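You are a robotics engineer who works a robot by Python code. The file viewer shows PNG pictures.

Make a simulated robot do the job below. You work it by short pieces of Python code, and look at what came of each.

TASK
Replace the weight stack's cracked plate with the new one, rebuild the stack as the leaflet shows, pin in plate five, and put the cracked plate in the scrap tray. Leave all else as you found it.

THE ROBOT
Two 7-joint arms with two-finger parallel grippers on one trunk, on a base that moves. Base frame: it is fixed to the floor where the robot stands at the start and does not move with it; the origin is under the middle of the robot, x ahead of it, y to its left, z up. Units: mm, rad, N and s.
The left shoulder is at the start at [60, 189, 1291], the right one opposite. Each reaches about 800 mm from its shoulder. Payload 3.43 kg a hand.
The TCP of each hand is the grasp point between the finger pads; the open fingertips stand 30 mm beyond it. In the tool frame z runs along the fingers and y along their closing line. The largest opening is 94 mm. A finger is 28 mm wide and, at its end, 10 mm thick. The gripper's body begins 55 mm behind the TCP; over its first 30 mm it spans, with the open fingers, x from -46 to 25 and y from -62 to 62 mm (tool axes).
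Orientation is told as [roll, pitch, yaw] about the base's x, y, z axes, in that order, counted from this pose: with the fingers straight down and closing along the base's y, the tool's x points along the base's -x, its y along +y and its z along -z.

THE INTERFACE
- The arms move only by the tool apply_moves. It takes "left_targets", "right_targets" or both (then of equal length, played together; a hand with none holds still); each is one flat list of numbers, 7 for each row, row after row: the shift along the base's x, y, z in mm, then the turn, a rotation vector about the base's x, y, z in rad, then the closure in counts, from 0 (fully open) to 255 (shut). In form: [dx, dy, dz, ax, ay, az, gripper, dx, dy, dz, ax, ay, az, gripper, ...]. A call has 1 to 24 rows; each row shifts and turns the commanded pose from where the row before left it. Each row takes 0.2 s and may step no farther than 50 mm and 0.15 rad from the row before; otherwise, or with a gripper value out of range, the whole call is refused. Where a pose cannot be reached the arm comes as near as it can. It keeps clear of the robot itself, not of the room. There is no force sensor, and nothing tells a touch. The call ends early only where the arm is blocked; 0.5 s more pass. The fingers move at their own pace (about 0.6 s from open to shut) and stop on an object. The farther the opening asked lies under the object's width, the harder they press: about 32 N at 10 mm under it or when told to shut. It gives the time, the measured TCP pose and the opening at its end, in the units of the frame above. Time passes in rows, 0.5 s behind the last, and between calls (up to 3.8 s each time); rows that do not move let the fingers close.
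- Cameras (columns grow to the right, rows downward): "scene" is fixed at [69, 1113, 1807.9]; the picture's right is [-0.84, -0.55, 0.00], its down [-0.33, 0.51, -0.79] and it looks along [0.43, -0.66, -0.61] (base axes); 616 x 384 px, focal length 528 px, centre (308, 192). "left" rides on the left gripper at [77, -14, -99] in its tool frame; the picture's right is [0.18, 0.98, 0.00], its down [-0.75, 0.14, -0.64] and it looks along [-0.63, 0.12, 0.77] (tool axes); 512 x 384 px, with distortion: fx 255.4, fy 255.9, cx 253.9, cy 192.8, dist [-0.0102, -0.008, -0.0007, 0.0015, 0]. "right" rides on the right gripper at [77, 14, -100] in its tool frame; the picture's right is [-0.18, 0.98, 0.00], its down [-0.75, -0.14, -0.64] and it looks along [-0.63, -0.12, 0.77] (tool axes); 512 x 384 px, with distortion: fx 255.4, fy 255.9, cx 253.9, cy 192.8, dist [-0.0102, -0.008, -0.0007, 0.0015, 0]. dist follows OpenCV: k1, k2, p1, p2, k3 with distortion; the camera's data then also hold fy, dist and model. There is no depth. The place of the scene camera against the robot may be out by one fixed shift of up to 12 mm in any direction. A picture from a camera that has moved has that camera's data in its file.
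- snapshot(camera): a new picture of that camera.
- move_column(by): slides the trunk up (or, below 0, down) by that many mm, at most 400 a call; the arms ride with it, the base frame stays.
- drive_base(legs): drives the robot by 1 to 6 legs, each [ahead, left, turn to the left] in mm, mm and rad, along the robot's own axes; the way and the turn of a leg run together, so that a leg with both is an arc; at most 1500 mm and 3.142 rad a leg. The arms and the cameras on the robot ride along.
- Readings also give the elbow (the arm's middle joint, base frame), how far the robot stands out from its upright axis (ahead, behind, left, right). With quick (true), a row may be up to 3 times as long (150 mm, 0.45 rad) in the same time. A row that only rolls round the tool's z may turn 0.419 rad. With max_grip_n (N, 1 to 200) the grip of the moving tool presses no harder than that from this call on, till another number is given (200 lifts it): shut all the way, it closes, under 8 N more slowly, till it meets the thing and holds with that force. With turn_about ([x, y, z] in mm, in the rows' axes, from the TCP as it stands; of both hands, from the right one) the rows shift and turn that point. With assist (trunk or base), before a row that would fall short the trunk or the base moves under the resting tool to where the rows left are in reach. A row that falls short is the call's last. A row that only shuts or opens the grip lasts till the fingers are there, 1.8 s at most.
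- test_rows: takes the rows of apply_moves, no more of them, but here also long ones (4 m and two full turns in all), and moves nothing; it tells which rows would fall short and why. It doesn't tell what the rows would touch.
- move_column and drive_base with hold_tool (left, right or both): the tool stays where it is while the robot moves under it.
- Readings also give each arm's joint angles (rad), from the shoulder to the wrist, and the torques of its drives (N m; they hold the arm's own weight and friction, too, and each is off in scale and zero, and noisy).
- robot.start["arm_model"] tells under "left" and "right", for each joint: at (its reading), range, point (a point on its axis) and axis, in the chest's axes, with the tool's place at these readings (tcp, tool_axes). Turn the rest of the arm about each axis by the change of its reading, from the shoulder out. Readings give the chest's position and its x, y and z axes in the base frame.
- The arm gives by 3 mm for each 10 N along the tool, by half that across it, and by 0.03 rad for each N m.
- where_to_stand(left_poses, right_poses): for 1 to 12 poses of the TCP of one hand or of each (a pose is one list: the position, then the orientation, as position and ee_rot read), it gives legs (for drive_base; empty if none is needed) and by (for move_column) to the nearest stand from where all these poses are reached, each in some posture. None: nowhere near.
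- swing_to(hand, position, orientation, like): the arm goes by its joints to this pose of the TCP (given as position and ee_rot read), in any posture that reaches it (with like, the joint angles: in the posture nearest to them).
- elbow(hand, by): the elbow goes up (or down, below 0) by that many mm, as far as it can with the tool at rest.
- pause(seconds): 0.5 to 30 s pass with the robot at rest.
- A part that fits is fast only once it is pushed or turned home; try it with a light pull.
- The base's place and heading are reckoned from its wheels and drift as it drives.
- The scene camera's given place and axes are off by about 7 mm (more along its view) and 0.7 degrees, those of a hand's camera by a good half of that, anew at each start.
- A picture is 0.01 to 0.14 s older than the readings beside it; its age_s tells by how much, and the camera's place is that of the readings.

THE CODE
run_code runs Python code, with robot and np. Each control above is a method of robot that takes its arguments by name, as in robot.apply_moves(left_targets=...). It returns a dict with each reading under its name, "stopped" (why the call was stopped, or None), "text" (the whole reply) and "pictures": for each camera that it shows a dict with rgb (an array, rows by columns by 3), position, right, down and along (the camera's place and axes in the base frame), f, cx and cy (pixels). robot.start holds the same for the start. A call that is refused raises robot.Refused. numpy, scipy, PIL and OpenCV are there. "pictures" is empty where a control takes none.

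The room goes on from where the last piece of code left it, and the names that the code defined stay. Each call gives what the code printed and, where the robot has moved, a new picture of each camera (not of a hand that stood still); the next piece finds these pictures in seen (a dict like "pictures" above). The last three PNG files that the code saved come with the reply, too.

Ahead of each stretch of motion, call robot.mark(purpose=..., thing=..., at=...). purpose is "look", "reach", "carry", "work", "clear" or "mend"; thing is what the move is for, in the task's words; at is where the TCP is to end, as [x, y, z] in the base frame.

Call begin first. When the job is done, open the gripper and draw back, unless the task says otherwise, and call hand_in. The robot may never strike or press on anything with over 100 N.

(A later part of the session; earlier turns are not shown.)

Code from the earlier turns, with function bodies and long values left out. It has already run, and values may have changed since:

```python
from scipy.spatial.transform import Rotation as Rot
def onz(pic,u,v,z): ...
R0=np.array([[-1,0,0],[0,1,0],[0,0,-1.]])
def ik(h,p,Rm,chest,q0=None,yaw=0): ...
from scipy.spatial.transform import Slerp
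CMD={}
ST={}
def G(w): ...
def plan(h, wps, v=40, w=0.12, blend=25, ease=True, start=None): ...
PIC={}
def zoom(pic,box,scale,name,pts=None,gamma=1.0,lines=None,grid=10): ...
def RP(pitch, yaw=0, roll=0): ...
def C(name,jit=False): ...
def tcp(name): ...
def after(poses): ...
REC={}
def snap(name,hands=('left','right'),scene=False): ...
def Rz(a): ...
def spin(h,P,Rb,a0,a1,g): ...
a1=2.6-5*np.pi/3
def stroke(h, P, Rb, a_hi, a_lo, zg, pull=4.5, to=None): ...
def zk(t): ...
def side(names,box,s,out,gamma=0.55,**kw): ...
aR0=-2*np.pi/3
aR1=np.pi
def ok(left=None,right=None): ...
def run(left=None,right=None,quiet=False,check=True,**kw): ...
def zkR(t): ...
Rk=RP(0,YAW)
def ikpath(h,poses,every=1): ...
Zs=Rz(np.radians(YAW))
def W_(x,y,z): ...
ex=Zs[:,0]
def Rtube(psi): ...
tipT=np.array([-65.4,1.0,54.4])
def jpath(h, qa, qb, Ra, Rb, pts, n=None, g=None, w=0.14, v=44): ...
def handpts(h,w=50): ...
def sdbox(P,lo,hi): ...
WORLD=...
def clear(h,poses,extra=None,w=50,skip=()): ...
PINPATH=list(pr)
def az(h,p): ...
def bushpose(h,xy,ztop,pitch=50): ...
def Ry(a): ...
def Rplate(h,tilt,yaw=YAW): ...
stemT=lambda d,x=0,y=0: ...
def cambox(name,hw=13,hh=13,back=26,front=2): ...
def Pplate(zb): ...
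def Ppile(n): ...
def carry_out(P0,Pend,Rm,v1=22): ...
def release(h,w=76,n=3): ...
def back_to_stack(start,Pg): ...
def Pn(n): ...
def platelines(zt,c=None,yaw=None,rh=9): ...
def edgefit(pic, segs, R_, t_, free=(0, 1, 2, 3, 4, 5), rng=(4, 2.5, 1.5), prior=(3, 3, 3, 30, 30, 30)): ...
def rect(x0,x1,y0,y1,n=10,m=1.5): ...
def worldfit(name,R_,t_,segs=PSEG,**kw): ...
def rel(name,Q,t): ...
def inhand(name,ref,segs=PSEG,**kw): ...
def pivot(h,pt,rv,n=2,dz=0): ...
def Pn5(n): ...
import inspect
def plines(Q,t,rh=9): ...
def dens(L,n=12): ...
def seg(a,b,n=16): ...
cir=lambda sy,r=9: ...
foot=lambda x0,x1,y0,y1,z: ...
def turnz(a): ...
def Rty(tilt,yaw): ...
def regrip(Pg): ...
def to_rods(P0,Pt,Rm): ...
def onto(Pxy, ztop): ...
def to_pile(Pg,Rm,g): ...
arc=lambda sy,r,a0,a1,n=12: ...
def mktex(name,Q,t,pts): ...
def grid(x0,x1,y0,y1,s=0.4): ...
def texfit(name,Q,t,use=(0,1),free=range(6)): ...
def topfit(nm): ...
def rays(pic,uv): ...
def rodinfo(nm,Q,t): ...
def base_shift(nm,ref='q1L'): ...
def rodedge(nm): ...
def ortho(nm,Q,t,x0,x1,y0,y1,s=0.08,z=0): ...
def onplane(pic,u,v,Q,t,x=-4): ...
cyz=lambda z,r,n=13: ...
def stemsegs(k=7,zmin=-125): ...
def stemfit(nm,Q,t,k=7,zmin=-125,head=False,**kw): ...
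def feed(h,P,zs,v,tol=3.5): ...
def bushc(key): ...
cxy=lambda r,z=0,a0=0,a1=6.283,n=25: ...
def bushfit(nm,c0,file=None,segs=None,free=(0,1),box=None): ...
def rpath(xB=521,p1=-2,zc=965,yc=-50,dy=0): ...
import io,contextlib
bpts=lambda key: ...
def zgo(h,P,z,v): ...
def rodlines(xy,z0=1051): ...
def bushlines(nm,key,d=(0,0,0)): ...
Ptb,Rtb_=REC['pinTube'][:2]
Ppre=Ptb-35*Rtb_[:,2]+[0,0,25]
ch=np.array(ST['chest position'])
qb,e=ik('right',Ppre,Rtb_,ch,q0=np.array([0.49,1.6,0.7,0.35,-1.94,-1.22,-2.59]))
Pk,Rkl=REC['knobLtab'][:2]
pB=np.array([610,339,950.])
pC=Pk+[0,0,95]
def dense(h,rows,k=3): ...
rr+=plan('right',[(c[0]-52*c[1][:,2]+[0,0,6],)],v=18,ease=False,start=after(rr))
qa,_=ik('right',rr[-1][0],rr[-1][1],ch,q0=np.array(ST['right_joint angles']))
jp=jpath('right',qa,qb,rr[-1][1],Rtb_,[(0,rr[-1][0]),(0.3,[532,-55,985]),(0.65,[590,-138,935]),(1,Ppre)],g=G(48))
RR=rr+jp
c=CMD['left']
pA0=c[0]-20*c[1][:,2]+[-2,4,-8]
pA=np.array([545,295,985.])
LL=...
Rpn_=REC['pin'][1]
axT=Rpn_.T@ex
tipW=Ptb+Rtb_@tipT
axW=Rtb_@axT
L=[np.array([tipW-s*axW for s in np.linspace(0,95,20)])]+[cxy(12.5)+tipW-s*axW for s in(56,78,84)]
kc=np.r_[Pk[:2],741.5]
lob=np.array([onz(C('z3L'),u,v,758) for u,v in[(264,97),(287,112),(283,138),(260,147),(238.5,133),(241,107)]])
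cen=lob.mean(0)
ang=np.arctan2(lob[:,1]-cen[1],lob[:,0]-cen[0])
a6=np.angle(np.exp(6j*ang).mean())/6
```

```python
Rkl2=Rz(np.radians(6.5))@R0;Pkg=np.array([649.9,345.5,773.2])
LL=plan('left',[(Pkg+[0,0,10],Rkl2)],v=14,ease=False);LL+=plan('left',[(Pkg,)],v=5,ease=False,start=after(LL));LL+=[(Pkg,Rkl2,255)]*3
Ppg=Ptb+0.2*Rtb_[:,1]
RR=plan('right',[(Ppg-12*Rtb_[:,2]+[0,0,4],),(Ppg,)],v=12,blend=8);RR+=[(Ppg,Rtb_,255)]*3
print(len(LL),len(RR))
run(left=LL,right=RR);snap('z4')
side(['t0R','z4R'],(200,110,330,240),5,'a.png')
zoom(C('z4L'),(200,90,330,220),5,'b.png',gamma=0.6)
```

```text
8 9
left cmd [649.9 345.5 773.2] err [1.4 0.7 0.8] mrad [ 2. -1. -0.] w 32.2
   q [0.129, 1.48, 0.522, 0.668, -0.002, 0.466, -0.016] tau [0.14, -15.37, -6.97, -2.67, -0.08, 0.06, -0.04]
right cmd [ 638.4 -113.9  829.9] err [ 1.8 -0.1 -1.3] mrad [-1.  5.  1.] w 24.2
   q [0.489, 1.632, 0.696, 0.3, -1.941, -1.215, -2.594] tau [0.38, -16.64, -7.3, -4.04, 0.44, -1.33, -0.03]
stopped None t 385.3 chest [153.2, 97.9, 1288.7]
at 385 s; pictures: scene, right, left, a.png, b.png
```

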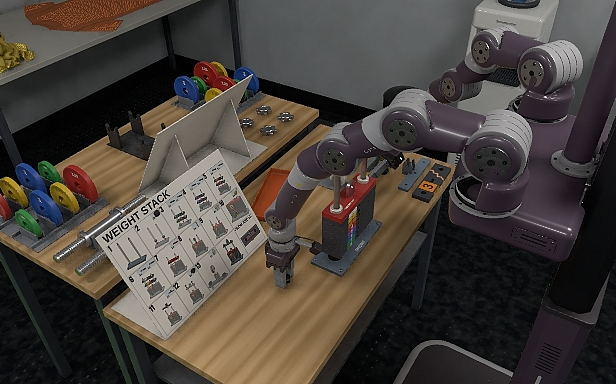

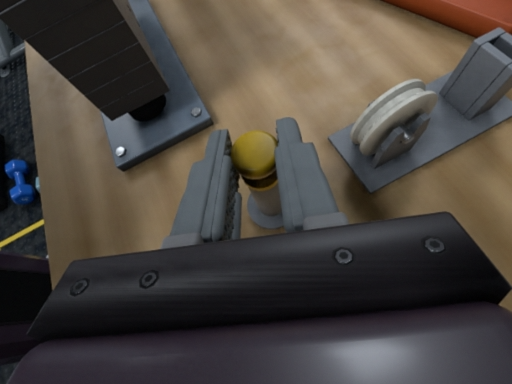

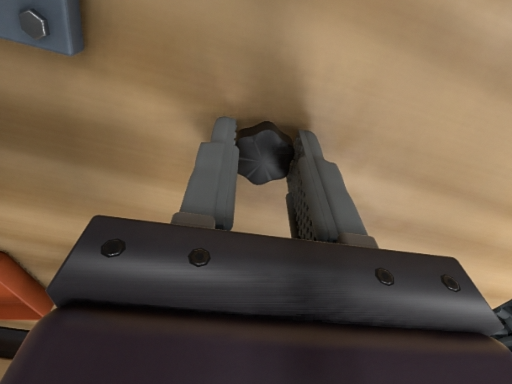

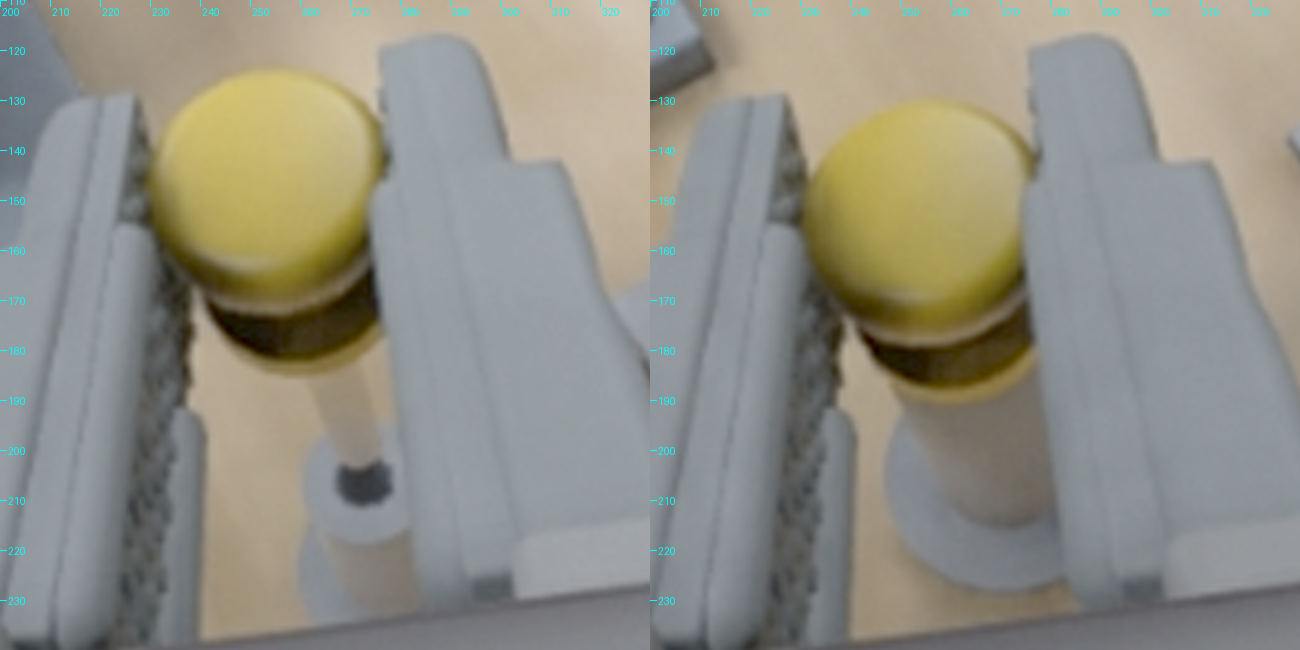

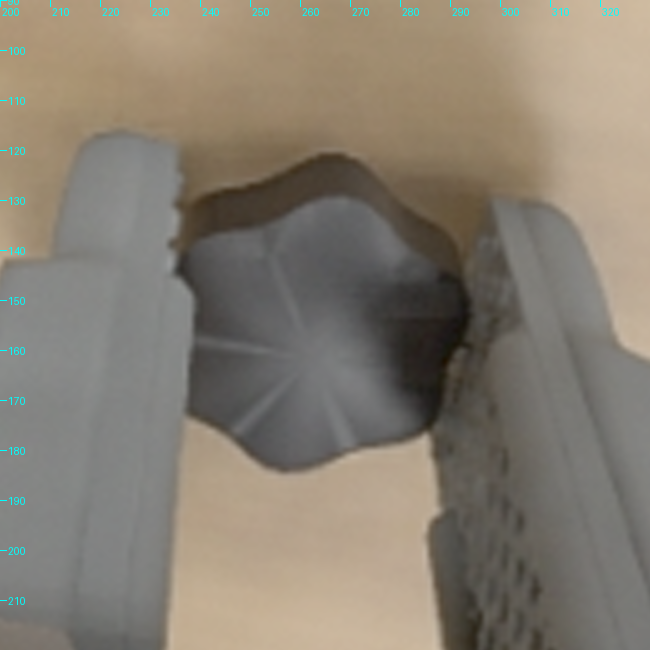

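```python
c=CMD['right']
a=plan('right',[(PINPATH[-1][0]+(c[0]-Ptb),)],v=14,ease=False)
rev=[(p,R_,255) for p,R_,g in PINPATH[::-1][1:]]
Ppin=REC['pin'][0];Pout=Ppin-72*ex+[0,0,-2.5]
b=rev+plan('right',[(Pout,Rpn_)],v=22,ease=False,start=after(rev))
pinpts=np.array([tipT-s*axT for s in np.linspace(0,80,9)])
clear('right',b,extra=pinpts,w=24,skip=('pin','bushR','bushL'))
c=CMD['left'];Pwait=np.array([590,335,1118.])
aS=2.6
LL=plan('left',[(c[0]+[0,0,40],),([620,340,980],Rz(1.2)@R0),(Pwait,Rz(aS)@R0)],v=30,w=0.11)
ikpath('left',LL,4);clear('left',LL,w=33,skip=('knobL','bushL'));print(len(LL),len(a+b),Rk.round(3))
robot.mark(purpose='carry',thing='pin',at=Ppin.tolist())
run(left=LL,right=a+b);snap('z5',scene=True)
side(['pin2R','z5R'],(220,130,330,240),6,'a.png')
```

```text
clearance {'tube': (16.4, 1), 'plates': (14.4, 32), 'rodR': (38.9, 31)}
1 [650. 346. 788.] [ 0.13  1.42  0.55  0.71  0.    0.46 -0.02] 0.0 cam [565. 321. 896.]
5 [641. 344. 864.] [0.13 1.08 0.68 0.96 0.   0.43 0.31] 0.0 cam [568. 293. 972.]
9 [629. 342. 929.] [0.13 0.82 0.74 1.15 0.   0.43 0.73] 0.0 cam [ 584.  266. 1037.]
13 [618. 340. 989.] [0.13 0.61 0.75 1.3  0.   0.48 1.16] 0.0 cam [ 608.  252. 1097.]
17 [ 609.  338. 1030.] [0.13 0.48 0.75 1.39 0.   0.53 1.58] 0.0 cam [ 636.  254. 1139.]
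21 [ 600.  337. 1072.] [0.13 0.35 0.73 1.47 0.   0.59 2.01] 0.0 cam [ 659.  271. 1181.]
25 [ 591.  335. 1114.] [0.13 0.24 0.7  1.53 0.   0.67 2.43] 0.0 cam [ 672.  299. 1222.]
clearance {'table': (16.1, 1), 'rodL': (29.3, 10)}
26 39 [[-1.   -0.02  0.  ]
 [-0.02  1.    0.  ]
 [ 0.    0.   -1.  ]]
left cmd [ 590.  335. 1118.] err [-0.4  0.9 -0.9] mrad [1. 0. 0.] w 32.2
   q [0.122, 0.229, 0.688, 1.55, -0.003, 0.674, 2.482] tau [-0.35, -11.87, -9.4, -4.34, -0.08, -0.07, -0.01]
right cmd [453.3 123.8 845.4] err [1.3 0.5 0.5] mrad [-3.  3.  3.] w 24.2
   q [-0.969, 0.916, 0.998, 1.379, 0.761, -0.586, 0.22] tau [0.19, -13.65, -6.2, -0.24, 0.17, -0.88, -0.02]
stopped None t 394.9 chest [153.2, 99.5, 1288.5]
at 395 s; pictures: scene, right, left, a.png
```

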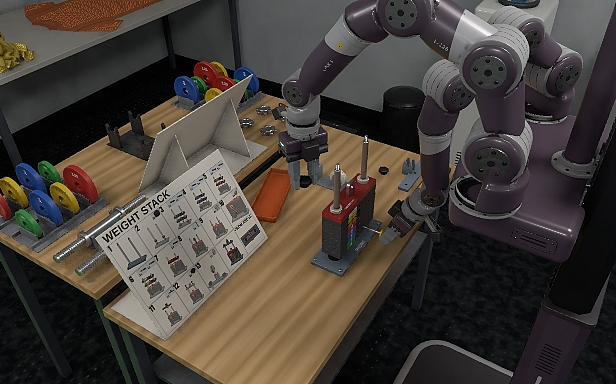

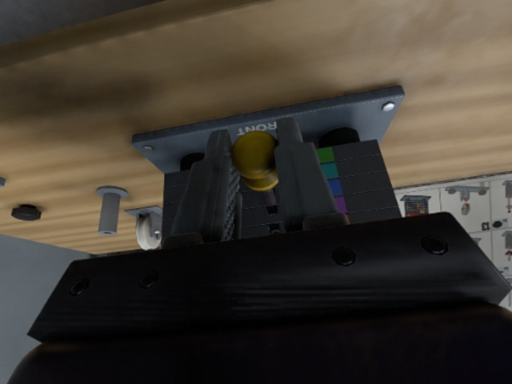

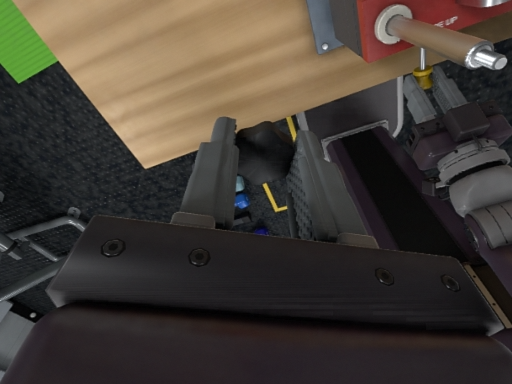

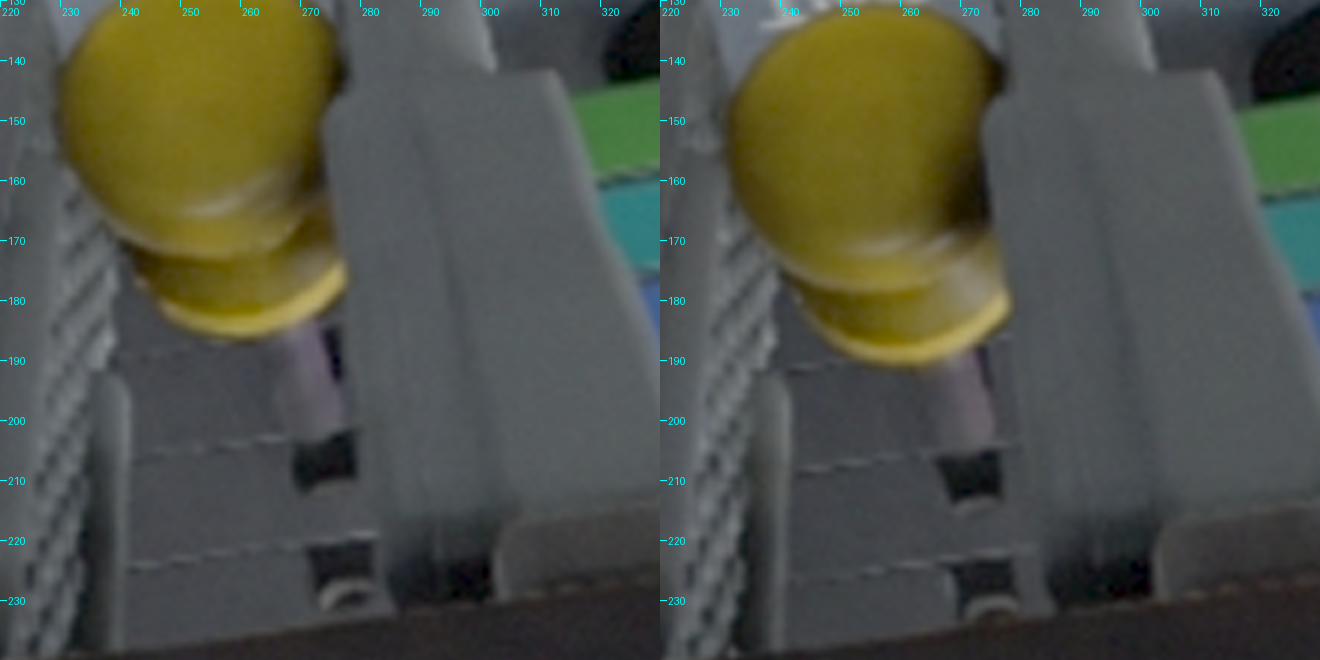

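```python
def groove(n,x=-29): 
    zb=905.3-16*n;return np.array([W_(x,-4.7,zb),W_(x,-4.7,zb+10),W_(x,4.7,zb+10),W_(x,4.7,zb),W_(x,-4.7,zb)])
p,Rm=tcp('z5R');pinl=np.array([p+Rm@(tipT-s*axT)+[0,0,3] for s in np.linspace(0,80,9)]);print(pinl[0],pinl[-1])
axis5=np.array([W_(x,0,830) for x in np.linspace(-125,-29,10)])
zoom(C('z5R'),(240,140,360,240),8,'a.png',lines=dens([groove(5)])+[axis5],gamma=0.5)
zoom(C('z5S'),(345,205,400,255),16,'b.png',lines=dens([groove(5)])+[axis5],gamma=0.6)
zoom(C('z5L'),(395,35,455,100),12,'c.png',lines=[axis5],gamma=0.7)
```

```text
[537.79 126.81 831.27] [457.81 125.34 831.51]
at 395 s; pictures: a.png, b.png, c.png
```

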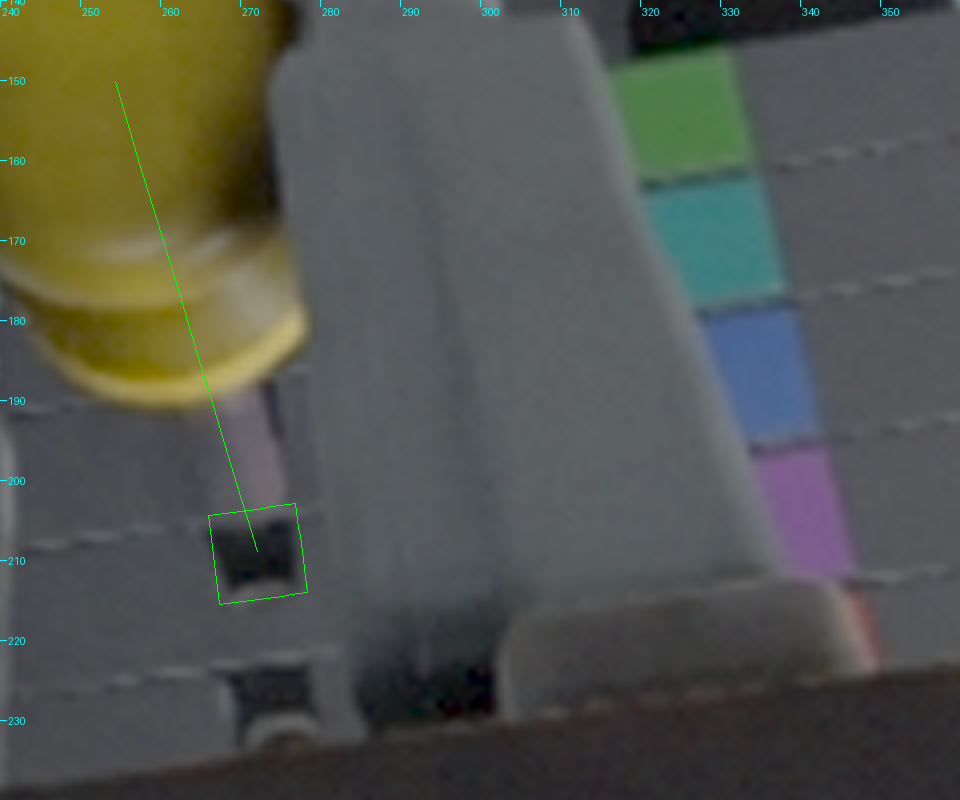

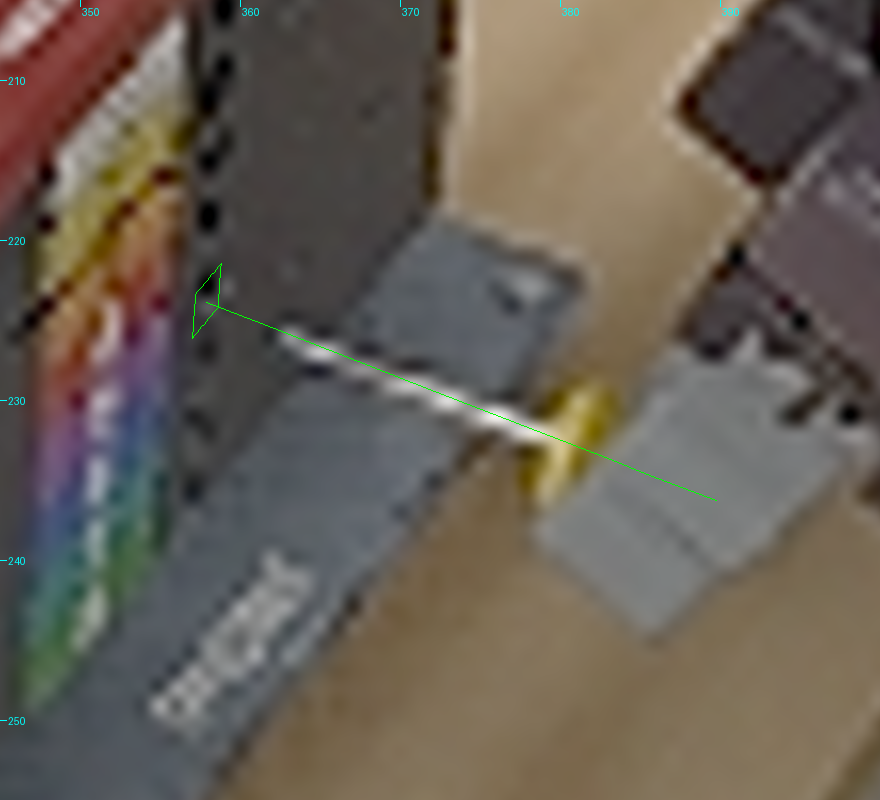

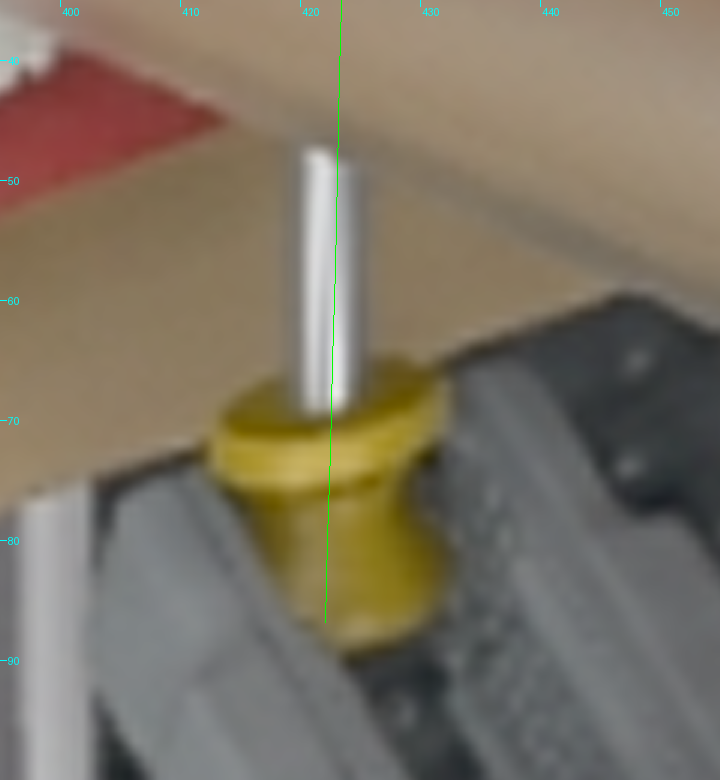

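```python
robot.mark(purpose='work',thing='pin',at=(Ppin+[0,-0.7,-2.5]).tolist())
P0=Pout+[0,-0.7,-0.2]
run(right=plan('right',[(P0+8*ex,),(P0+22*ex,)],v=4.5,ease=False,blend=0));snap('z6',scene=True)
side(['z5R','z6R'],(220,130,330,240),6,'a.png')
zoom(C('z6S'),(345,205,400,255),14,'b.png',lines=dens([groove(5)])+[axis5],gamma=0.6)
```

```text
right cmd [475.3 123.4 845.2] err [ 1.4  0.3 -0.2] mrad [-3.  2.  3.] w 24.2
   q [-0.899, 0.932, 0.97, 1.358, 0.738, -0.569, 0.164] tau [-0.01, -13.83, -6.11, -0.37, 0.13, -0.85, 0.07]
stopped None t 396.2 chest [153.3, 99.5, 1288.5]
at 396 s; pictures: scene, right, a.png, b.png
```

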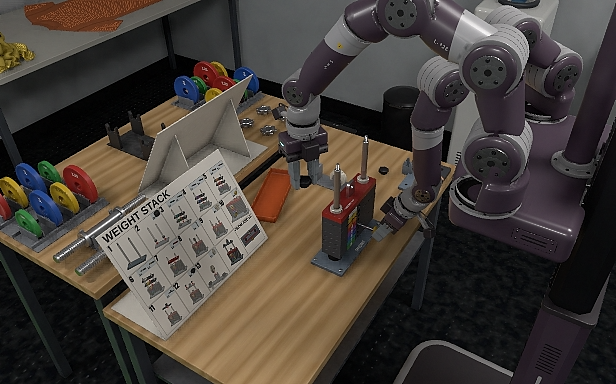

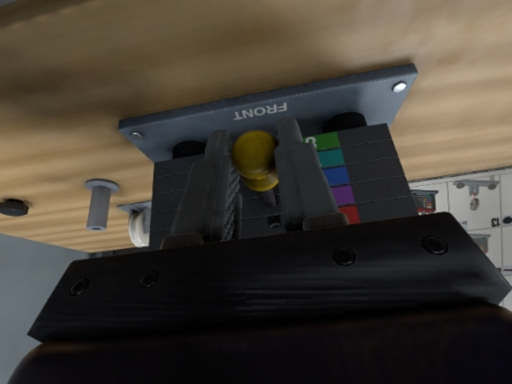

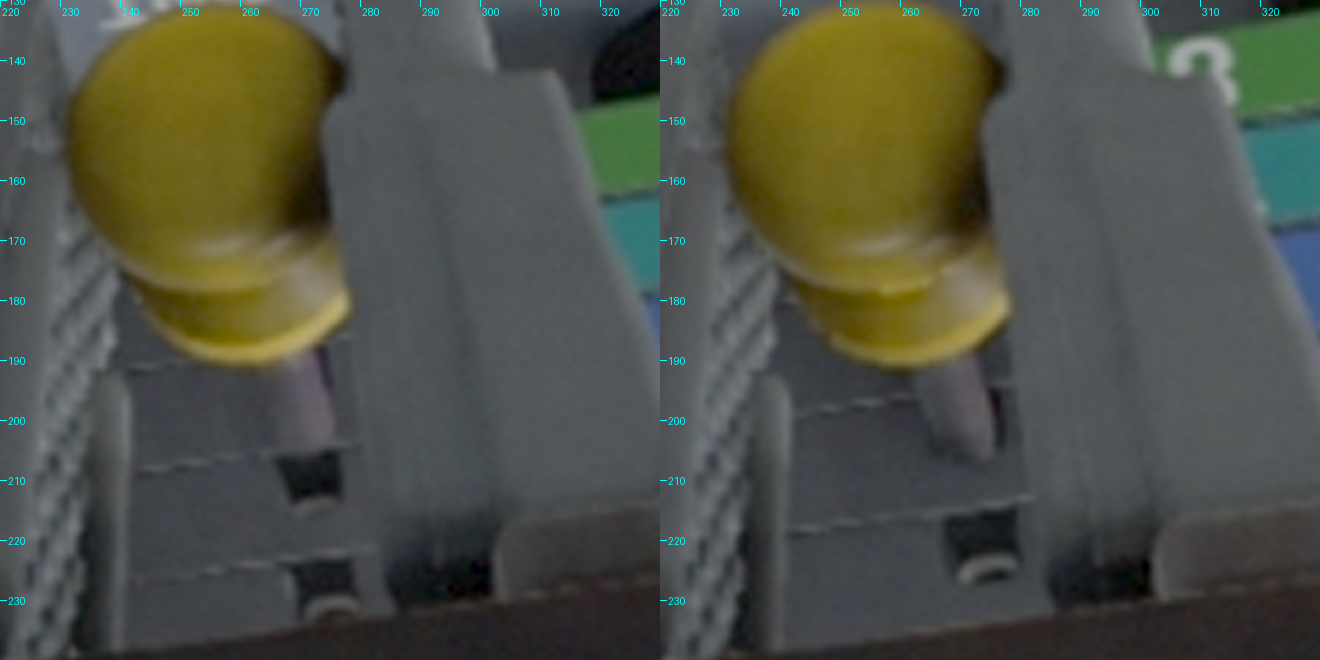

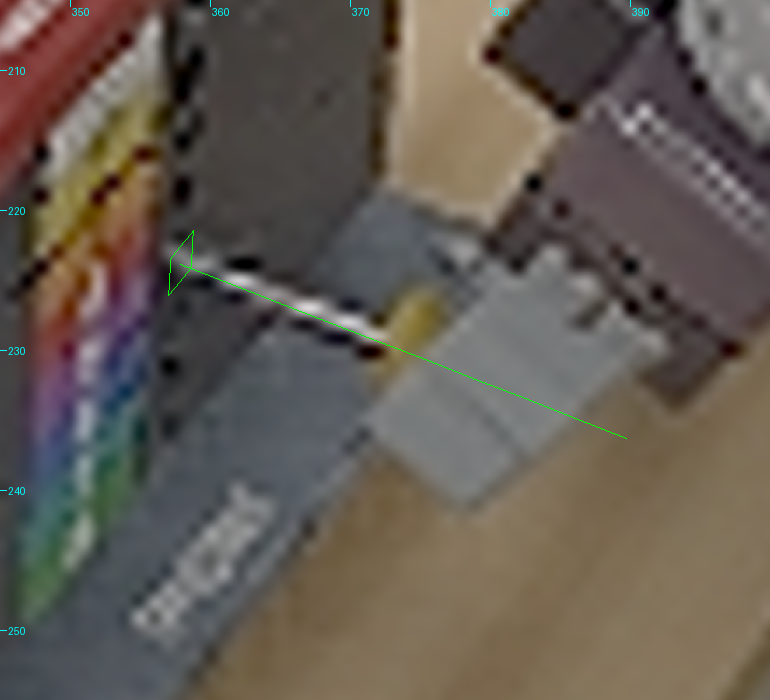

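```python
P0=P0+[0,0.4,0]
run(right=plan('right',[(P0+35*ex,)],v=6.5,ease=False)+plan('right',[(P0+47*ex,)],v=3,ease=False,start=[P0+35*ex,Rpn_,255]));snap('z7',hands=('right',))
side(['z6R','z7R'],(220,120,330,240),6,'a.png')
```

```text
right cmd [500.3 124.2 845.2] err [1.7 0.1 1. ] mrad [-3.  3.  3.] w 24.2
   q [-0.833, 0.953, 0.925, 1.332, 0.731, -0.538, 0.094] tau [0.12, -14.55, -6.61, -0.84, 0.06, -0.96, 0.03]
stopped None t 398.1 chest [153.6, 99.4, 1288.5]
at 398 s; pictures: scene, right, a.png
```

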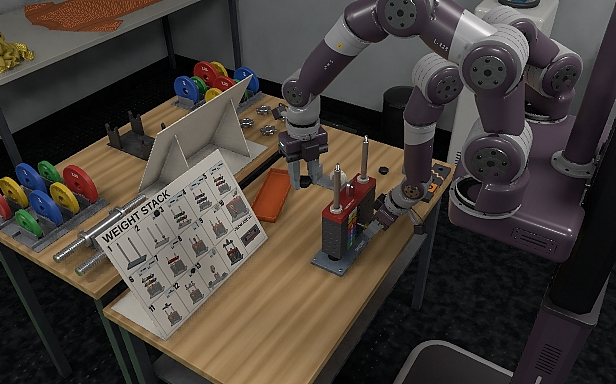

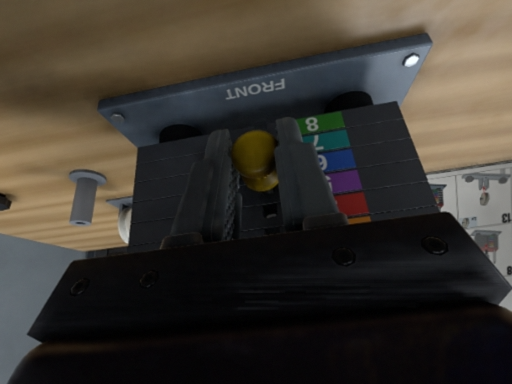

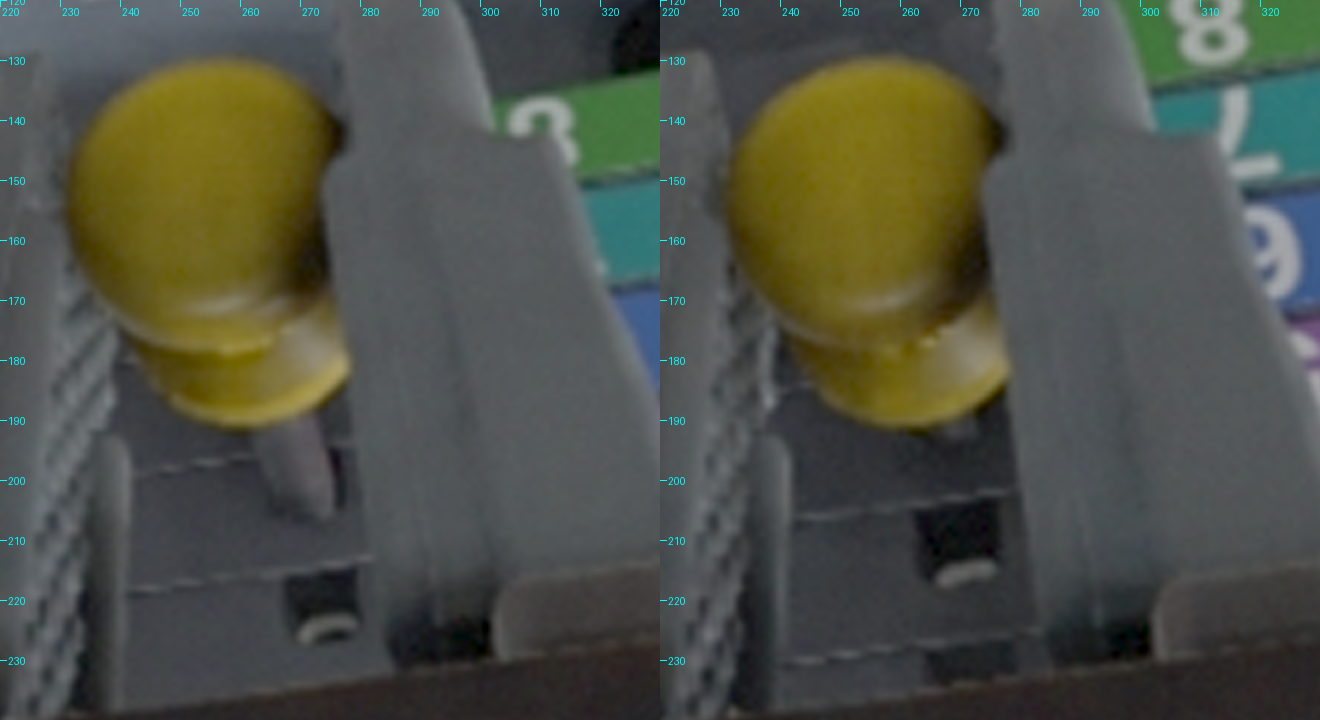

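```python
run(right=plan('right',[(P0+65*ex,)],v=6,ease=False)+plan('right',[(P0+71.5*ex,)],v=2.2,ease=False,start=[P0+65*ex,Rpn_,255]));snap('z8',scene=True)
side(['pinGR','z8R'],(200,110,340,250),5,'a.png');print(tcp('pinGR')[0],tcp('z8R')[0])
```

```text
right cmd [524.8 124.6 845.2] err [-0.8  0.3  0.8] mrad [-6.  8.  3.] w 24.2
   q [-0.775, 0.981, 0.88, 1.306, 0.731, -0.499, 0.028] tau [1.23, -15.27, -8.29, -2.74, 0.18, -1.65, -0.06]
stopped None t 399.5 chest [152.8, 99.6, 1288.5]
[525.18 125.22 848.89] [524.   124.94 846.  ]
at 400 s; pictures: scene, right, a.png
```

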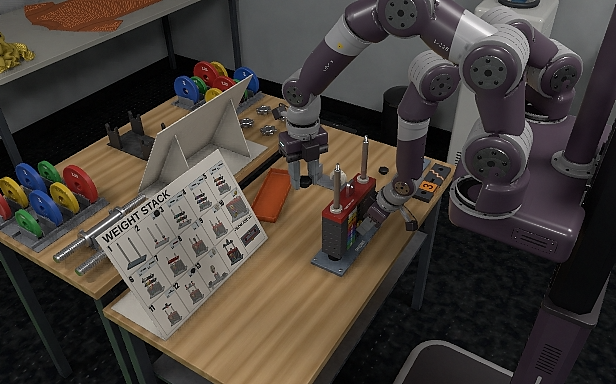

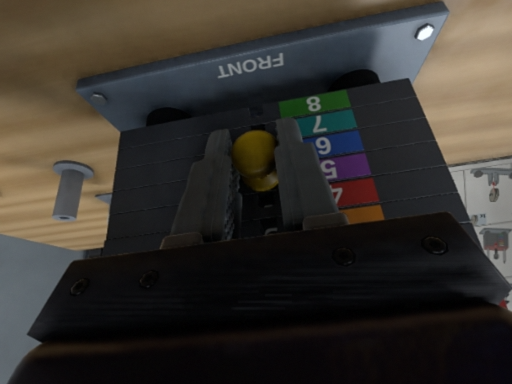

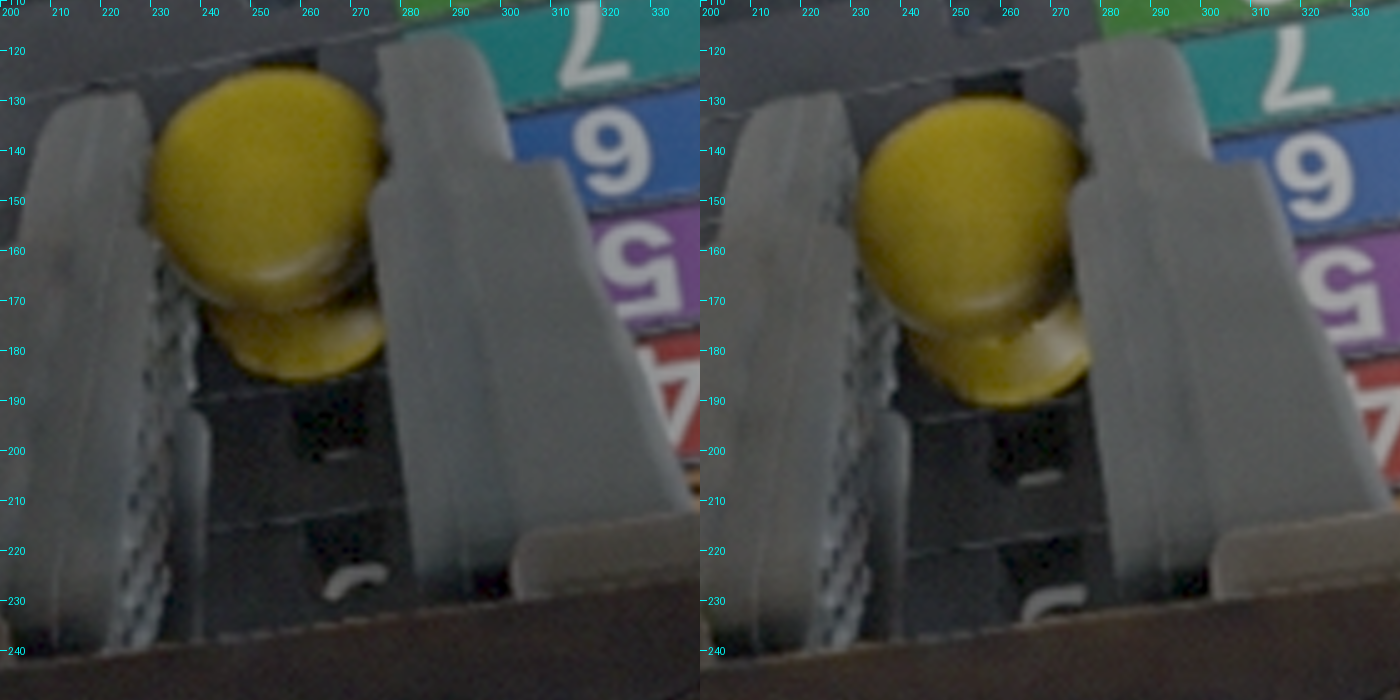

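```python
c=CMD['right'];Pbt=REC['barTab'][0]
r0=[(c[0]-1.0*ex,c[1],G(46))]*2
def rpath(dy=0,p1=28):
    pA=c[0]-45*ex+[0,0,22];pB=np.array([485,-20,915.]);pC=np.array([545,-266,935.]);pD=Pbt+[-3,1.5,95]
    return r0+plan('right',[(pA,),(pB,RP(30,az('right',pB)+dy)),(pC,RP(p1,az('right',pC)+dy)),(pD,RP(0,az('right',pD)+dy),G(54)),(Pbt+[0,0,48],Rk,G(54))],v=38,w=0.14,blend=18,start=after(r0))
for kw in[dict(),dict(dy=0.6),dict(dy=-0.6),dict(p1=34),dict(p1=34,dy=.6),dict(p1=34,dy=-.6)]:
    with contextlib.redirect_stdout(io.StringIO()): g=ok(None,rpath(**kw))
    print(kw,g,len(rpath(**kw)))
WORLD['pin']=([520,112,816],[553,139,843]);WORLD.pop('bushL',None);WORLD.pop('bushR',None);WORLD.pop('knobL',None)
ikpath('right',rpath(),1);clear('right',dense('right',rpath())[9:],w=50)
```

```text
{} True 23
{'dy': 0.6} True 23
{'dy': -0.6} True 23
{'p1': 34} True 23
{'p1': 34, 'dy': 0.6} True 23
{'p1': 34, 'dy': -0.6} True 23
1 [524. 125. 845.] [-0.78  0.99  0.88  1.3   0.74 -0.5   0.03] 0.0 cam [396. 137. 900.]
2 [524. 125. 845.] [-0.78  0.99  0.88  1.3   0.74 -0.5   0.03] 0.0 cam [396. 137. 900.]
3 [508. 124. 853.] [-0.82  0.94  0.91  1.35  0.74 -0.53  0.07] 0.0 cam [379. 137. 908.]
4 [482. 117. 869.] [-0.87  0.84  0.98  1.43  0.71 -0.57  0.15] 0.0 cam [354. 128. 923.]
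5 [481.  84. 880.] [-0.77  0.75  1.07  1.51  0.52 -0.65  0.19] 0.0 cam [352.  88. 934.]
6 [482.  50. 892.] [-0.63  0.68  1.13  1.58  0.35 -0.73  0.18] 0.0 cam [353.  46. 944.]
7 [484.  15. 903.] [-0.46  0.62  1.17  1.65  0.18 -0.81  0.11] 0.0 cam [354.   4. 955.]
8 [486. -20. 914.] [-0.25  0.57  1.19  1.71  0.   -0.85  0.  ] 0.0 cam [356. -38. 964.]
9 [493. -55. 918.] [-0.11  0.55  1.19  1.72 -0.03 -0.84 -0.01] 0.0 cam [363. -59. 969.]
10 [502. -90. 921.] [ 0.03  0.54  1.17  1.72 -0.05 -0.81 -0.02] 0.0 cam [372. -81. 972.]
11 [ 511. -125.  924.] [ 0.15  0.54  1.14  1.72 -0.06 -0.76 -0.03] 0.0 cam [ 383. -103.  976.]
12 [ 519. -161.  926.] [ 0.25  0.54  1.11  1.7  -0.06 -0.71 -0.02] 0.0 cam [ 395. -124.  979.]
13 [ 528. -196.  929.] [ 0.35  0.55  1.07  1.67 -0.06 -0.64 -0.01] 0.0 cam [ 408. -147.  983.]
14 [ 536. -231.  932.] [ 0.42  0.57  1.02  1.63 -0.03 -0.57 -0.  ] 0.0 cam [ 423. -170.  986.]
15 [ 545. -262.  933.] [ 0.47  0.6   0.98  1.58  0.02 -0.5  -0.  ] 0.0 cam [ 439. -190.  988.]
16 [ 554. -271.  921.] [ 0.49  0.68  0.88  1.49  0.01 -0.27 -0.  ] 0.0 cam [ 455. -202.  992.]
17 [ 563. -276.  906.] [ 0.49  0.78  0.79  1.39  0.03 -0.04 -0.03] 0.0 cam [ 473. -212.  994.]
18 [ 571. -280.  892.] [ 0.49  0.91  0.69  1.27 -0.    0.19  0.01] 0.0 cam [ 493. -223.  993.]
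19 [ 577. -284.  879.] [ 0.49  1.02  0.61  1.17 -0.    0.34 -0.05] 0.0 cam [ 504. -233.  987.]
20 [ 578. -284.  866.] [ 0.49  1.07  0.61  1.14 -0.    0.33 -0.18] 0.0 cam [ 499. -244.  975.]
21 [ 579. -284.  854.] [ 0.49  1.11  0.6   1.1  -0.    0.33 -0.31] 0.0 cam [ 495. -255.  962.]
22 [ 580. -285.  841.] [ 0.49  1.16  0.59  1.07 -0.    0.33 -0.45] 0.0 cam [ 493. -267.  950.]
23 [ 580. -285.  836.] [ 0.49  1.18  0.58  1.05 -0.    0.33 -0.5 ] 0.0 cam [ 492. -272.  945.]
clearance {'plates': (25.9, 1), 'pin': (6.8, 2), 'fork': (15.4, 60)}
at 400 s; pictures: scene
```

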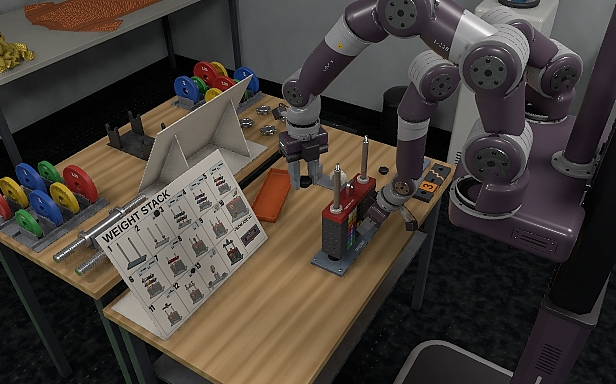

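```python
def rpath(dy=0,p1=30):
    pA=c[0]-52*ex+[0,0,22];pB=np.array([485,-20,915.]);pC=np.array([545,-266,935.]);pD=Pbt+[-3,1.5,95]
    return r0+plan('right',[(pA,),(pB,RP(30,az('right',pB)+dy)),(pC,RP(p1,az('right',pC)+dy)),(pD,RP(0,az('right',pD)+dy),G(54)),(Pbt+[0,0,48],Rk,G(54))],v=38,w=0.14,blend=14,start=after(r0))
robot.mark(purpose='reach',thing='top bar',at=Pbt.tolist())
run(right=rpath());snap('A0',hands=('right',),scene=True)
print([k for k in PIC if k.startswith('bar') or k.startswith('b')])
```

```text
right cmd [ 580.  -285.   836.3] err [ 0.8 -0.2  0.5] mrad [ 2.  4. -2.] w 53.9
   q [0.49, 1.171, 0.59, 1.049, -0.002, 0.335, -0.503] tau [0.14, -18.08, -8.57, -2.97, 0.03, -0.13, 0.04]
stopped None t 405.4 chest [154.6, 98.2, 1289.4]
['b0S', 'b0R', 'b0L', 'barGR', 'barUpR', 'barTR', 'barT2R']
at 405 s; pictures: scene, right
```

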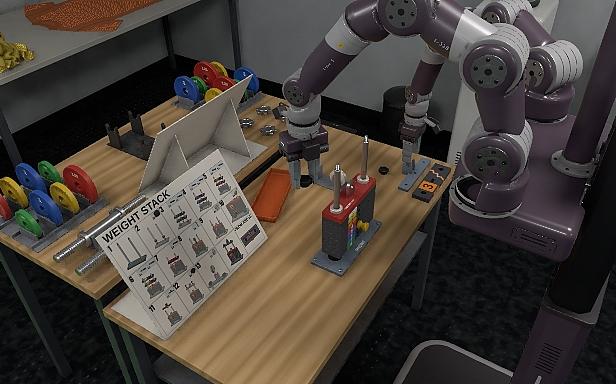

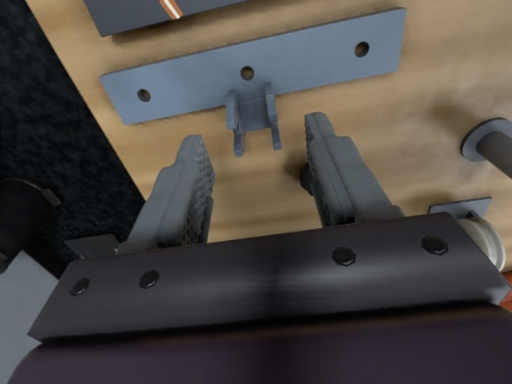

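```python
hole=lambda y,r=5.0:cxy(r,n=17)+[0,y,0]
BS=[hole(75),hole(-75),hole(0)]
BE=[seg([18,-95,0],[18,-35,0],12),seg([18,35,0],[18,95,0],12)]
def barfit(nm,Q,t,segs=None,file=None,**kw):
    S=segs or BS+BE
    Q,t,rms,n=edgefit(C(nm),S,Q,t,**kw);A,b=rel(nm,Q,t)
    print(nm,t.round(2),(1000*Rot.from_matrix(Zs.T@Q).as_rotvec()).round(1),rms,n,'| in hand',b.round(2),(1000*Rot.from_matrix((Rk.T@Zs).T@A).as_rotvec()).round(1))
    if file: zoom(C(nm),(50,20,470,180),3.5,file,lines=[s@Q.T+t for s in S],gamma=0.8,grid=20)
    return Q,t
Qb,tb=barfit('A0R',Zs,np.array([556,-285.5,749.5]),file='a.png',rng=(5,3,1.5))
Qr,tr=barfit('barTR',Zs,np.array([556,-286,749.5]),rng=(5,3,1.5))
Qu,tu=barfit('barUpR',Zs,W_(0,0,1082),file='b.png',rng=(5,3,1.5))
Qg,tg=barfit('barGR',Zs,W_(0,0,1060),segs=[hole(0)]+BE,file='c.png',rng=(5,3,1.5))
```

```text
A0R [ 556.72 -286.28  750.63] [-2.7 66.3  1.3] 0.57 70 | in hand [23.68 -0.91 86.23] [-4.9 61.9  2.8]
barTR [ 555.98 -286.44  750.58] [-2.3 37.5  1.9] 0.6 69 | in hand [23.76  0.02 38.4 ] [-2.3 37.6 -0. ]
barUpR [ 583.23  127.34 1082.26] [-2.1 28.1  3. ] 0.58 66 | in hand [23.87  0.05 38.54] [-1.2 26.8 -0.7]
barGR [ 584.83  125.37 1051.91] [  11.9 -120.1    7.5] 0.31 36 | in hand [21.18 -0.77 46.43] [  11.8 -124.8    3.8]
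at 405 s; pictures: a.png, b.png, c.png
```

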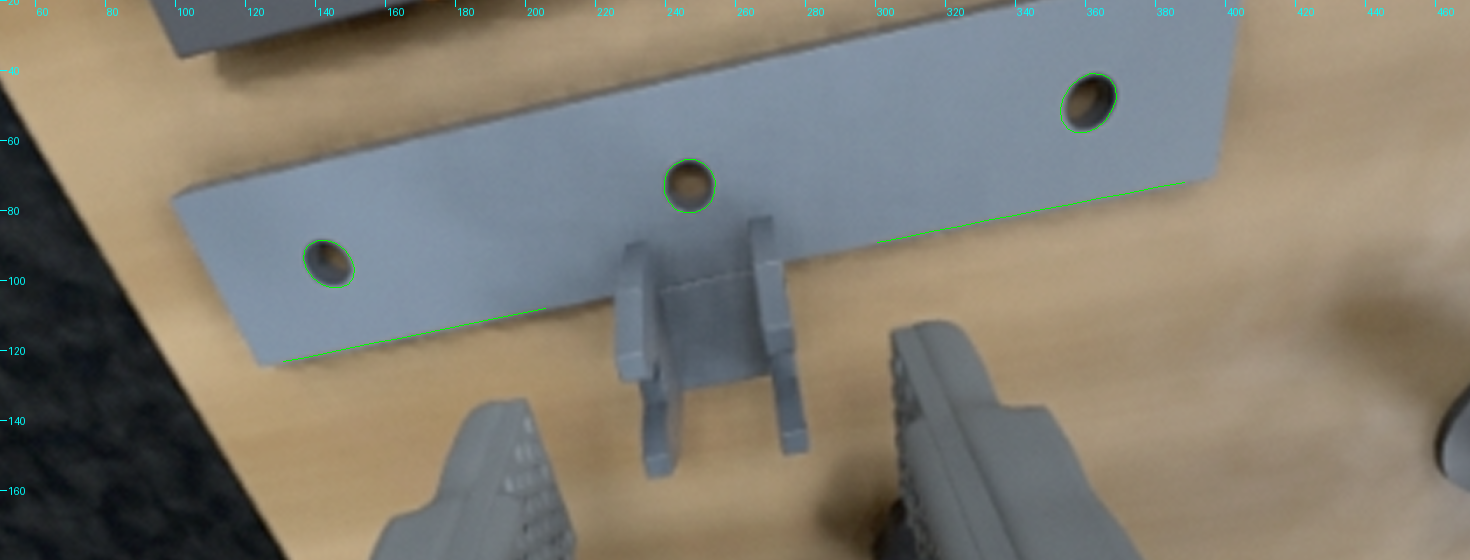

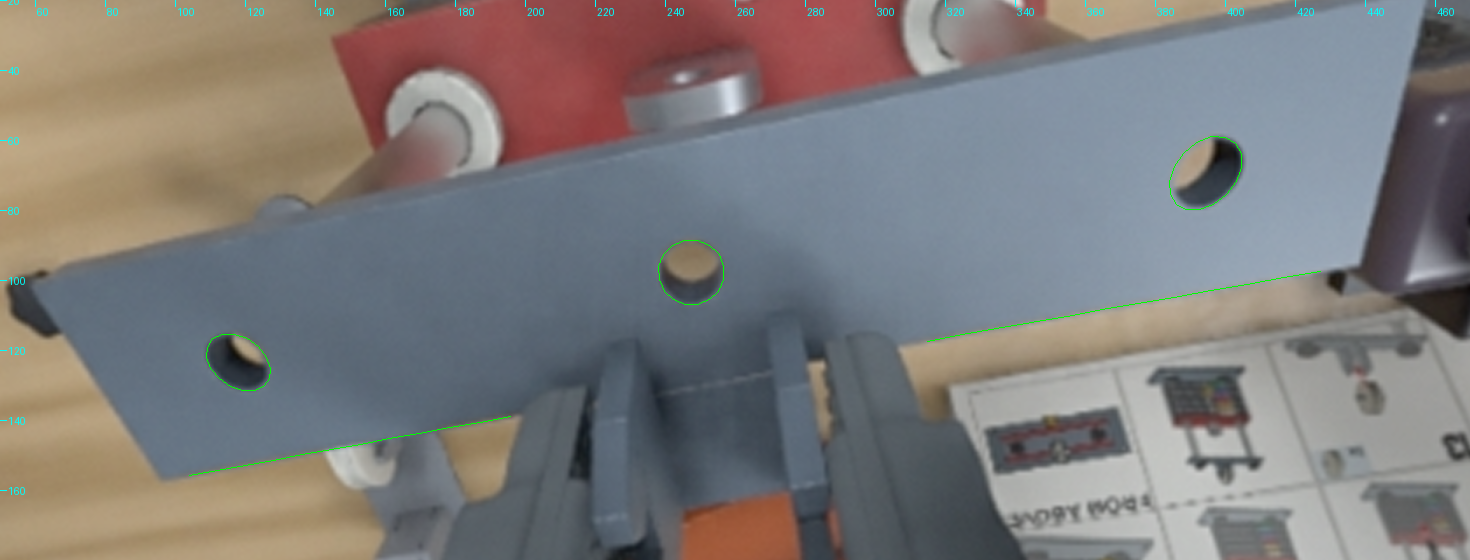

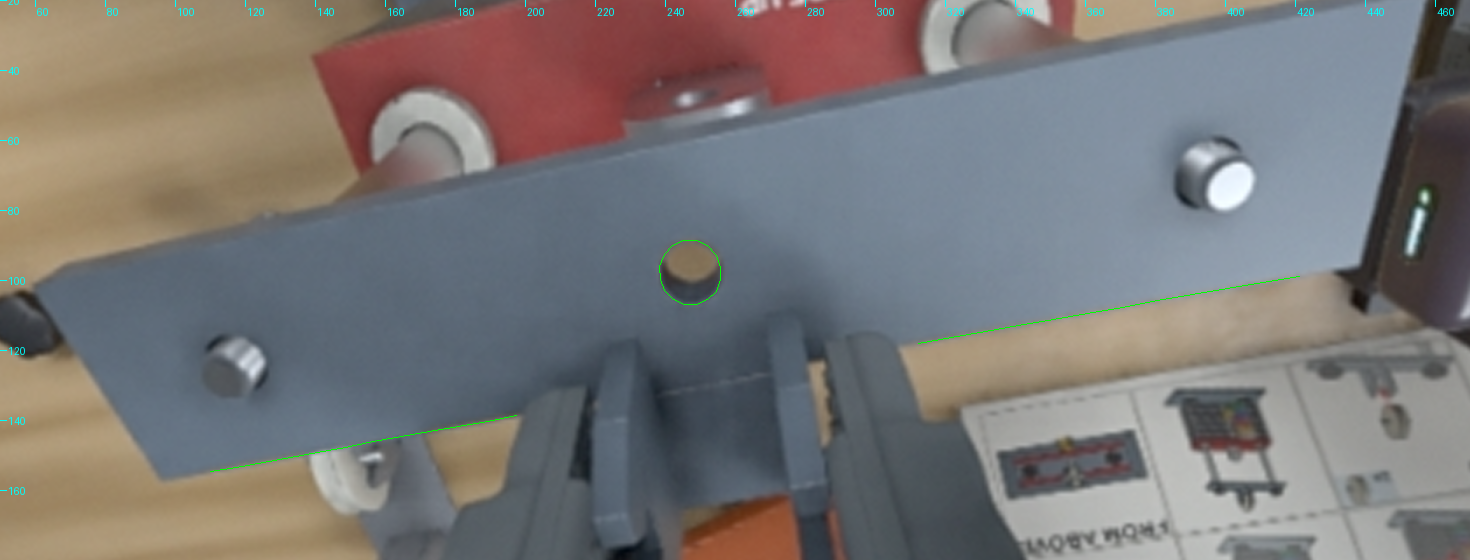

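```python
Pgb=Pbt+[0.1,-0.8,0]
r=plan('right',[(Pgb+[0,0,10],)],v=14,ease=False);r+=plan('right',[(Pgb,)],v=5,ease=False,start=after(r));r+=[(Pgb,Rk,255)]*3
run(right=r);snap('A1',hands=('right',))
BS=[hole(75,4.85),hole(-75,4.85),hole(0,4.85)]
kw=dict(segs=BS,free=(0,1,2,3,5),rng=(4,2.5,1.5))
Qb,tb=barfit('A1R',Zs,np.array([556,-286,749.5]),**kw)
Qr,tr=barfit('barTR',Zs,np.array([556,-286,749.5]),**kw)
Qu,tu=barfit('barUpR',Zs,W_(0,0,1082),**kw);print(tcp('barUpR')[0],tcp('barGR')[0])
```

```text
right cmd [ 580.1 -285.8  788.3] err [ 0.4 -0.5  0.7] mrad [-3.  2. -3.] w 34.6
   q [0.49, 1.358, 0.539, 0.909, -0.009, 0.333, -0.494] tau [0.23, -17.88, -8.21, -2.73, -0.1, 0.15, 0.04]
stopped None t 407.7 chest [154.7, 98.2, 1289.4]
A1R [ 555.26 -286.64  750.78] [-0.2 -0.  -0.2] 0.48 48 | in hand [25.12  0.1  38.33] [ 2.4 -2.3  3. ]
barTR [ 555.71 -286.43  750.76] [-1.2  0.   1.6] 0.44 48 | in hand [24.04  0.03 38.22] [-1.3  0.1 -0.3]
barUpR [ 582.99  127.26 1082.45] [0.7 0.  3.6] 0.42 45 | in hand [24.11 -0.03 38.35] [ 1.5 -1.3 -0.1]
[ 607.15  127.79 1120.77] [ 606.21  126.56 1098.24]
at 408 s; pictures: scene, right
```

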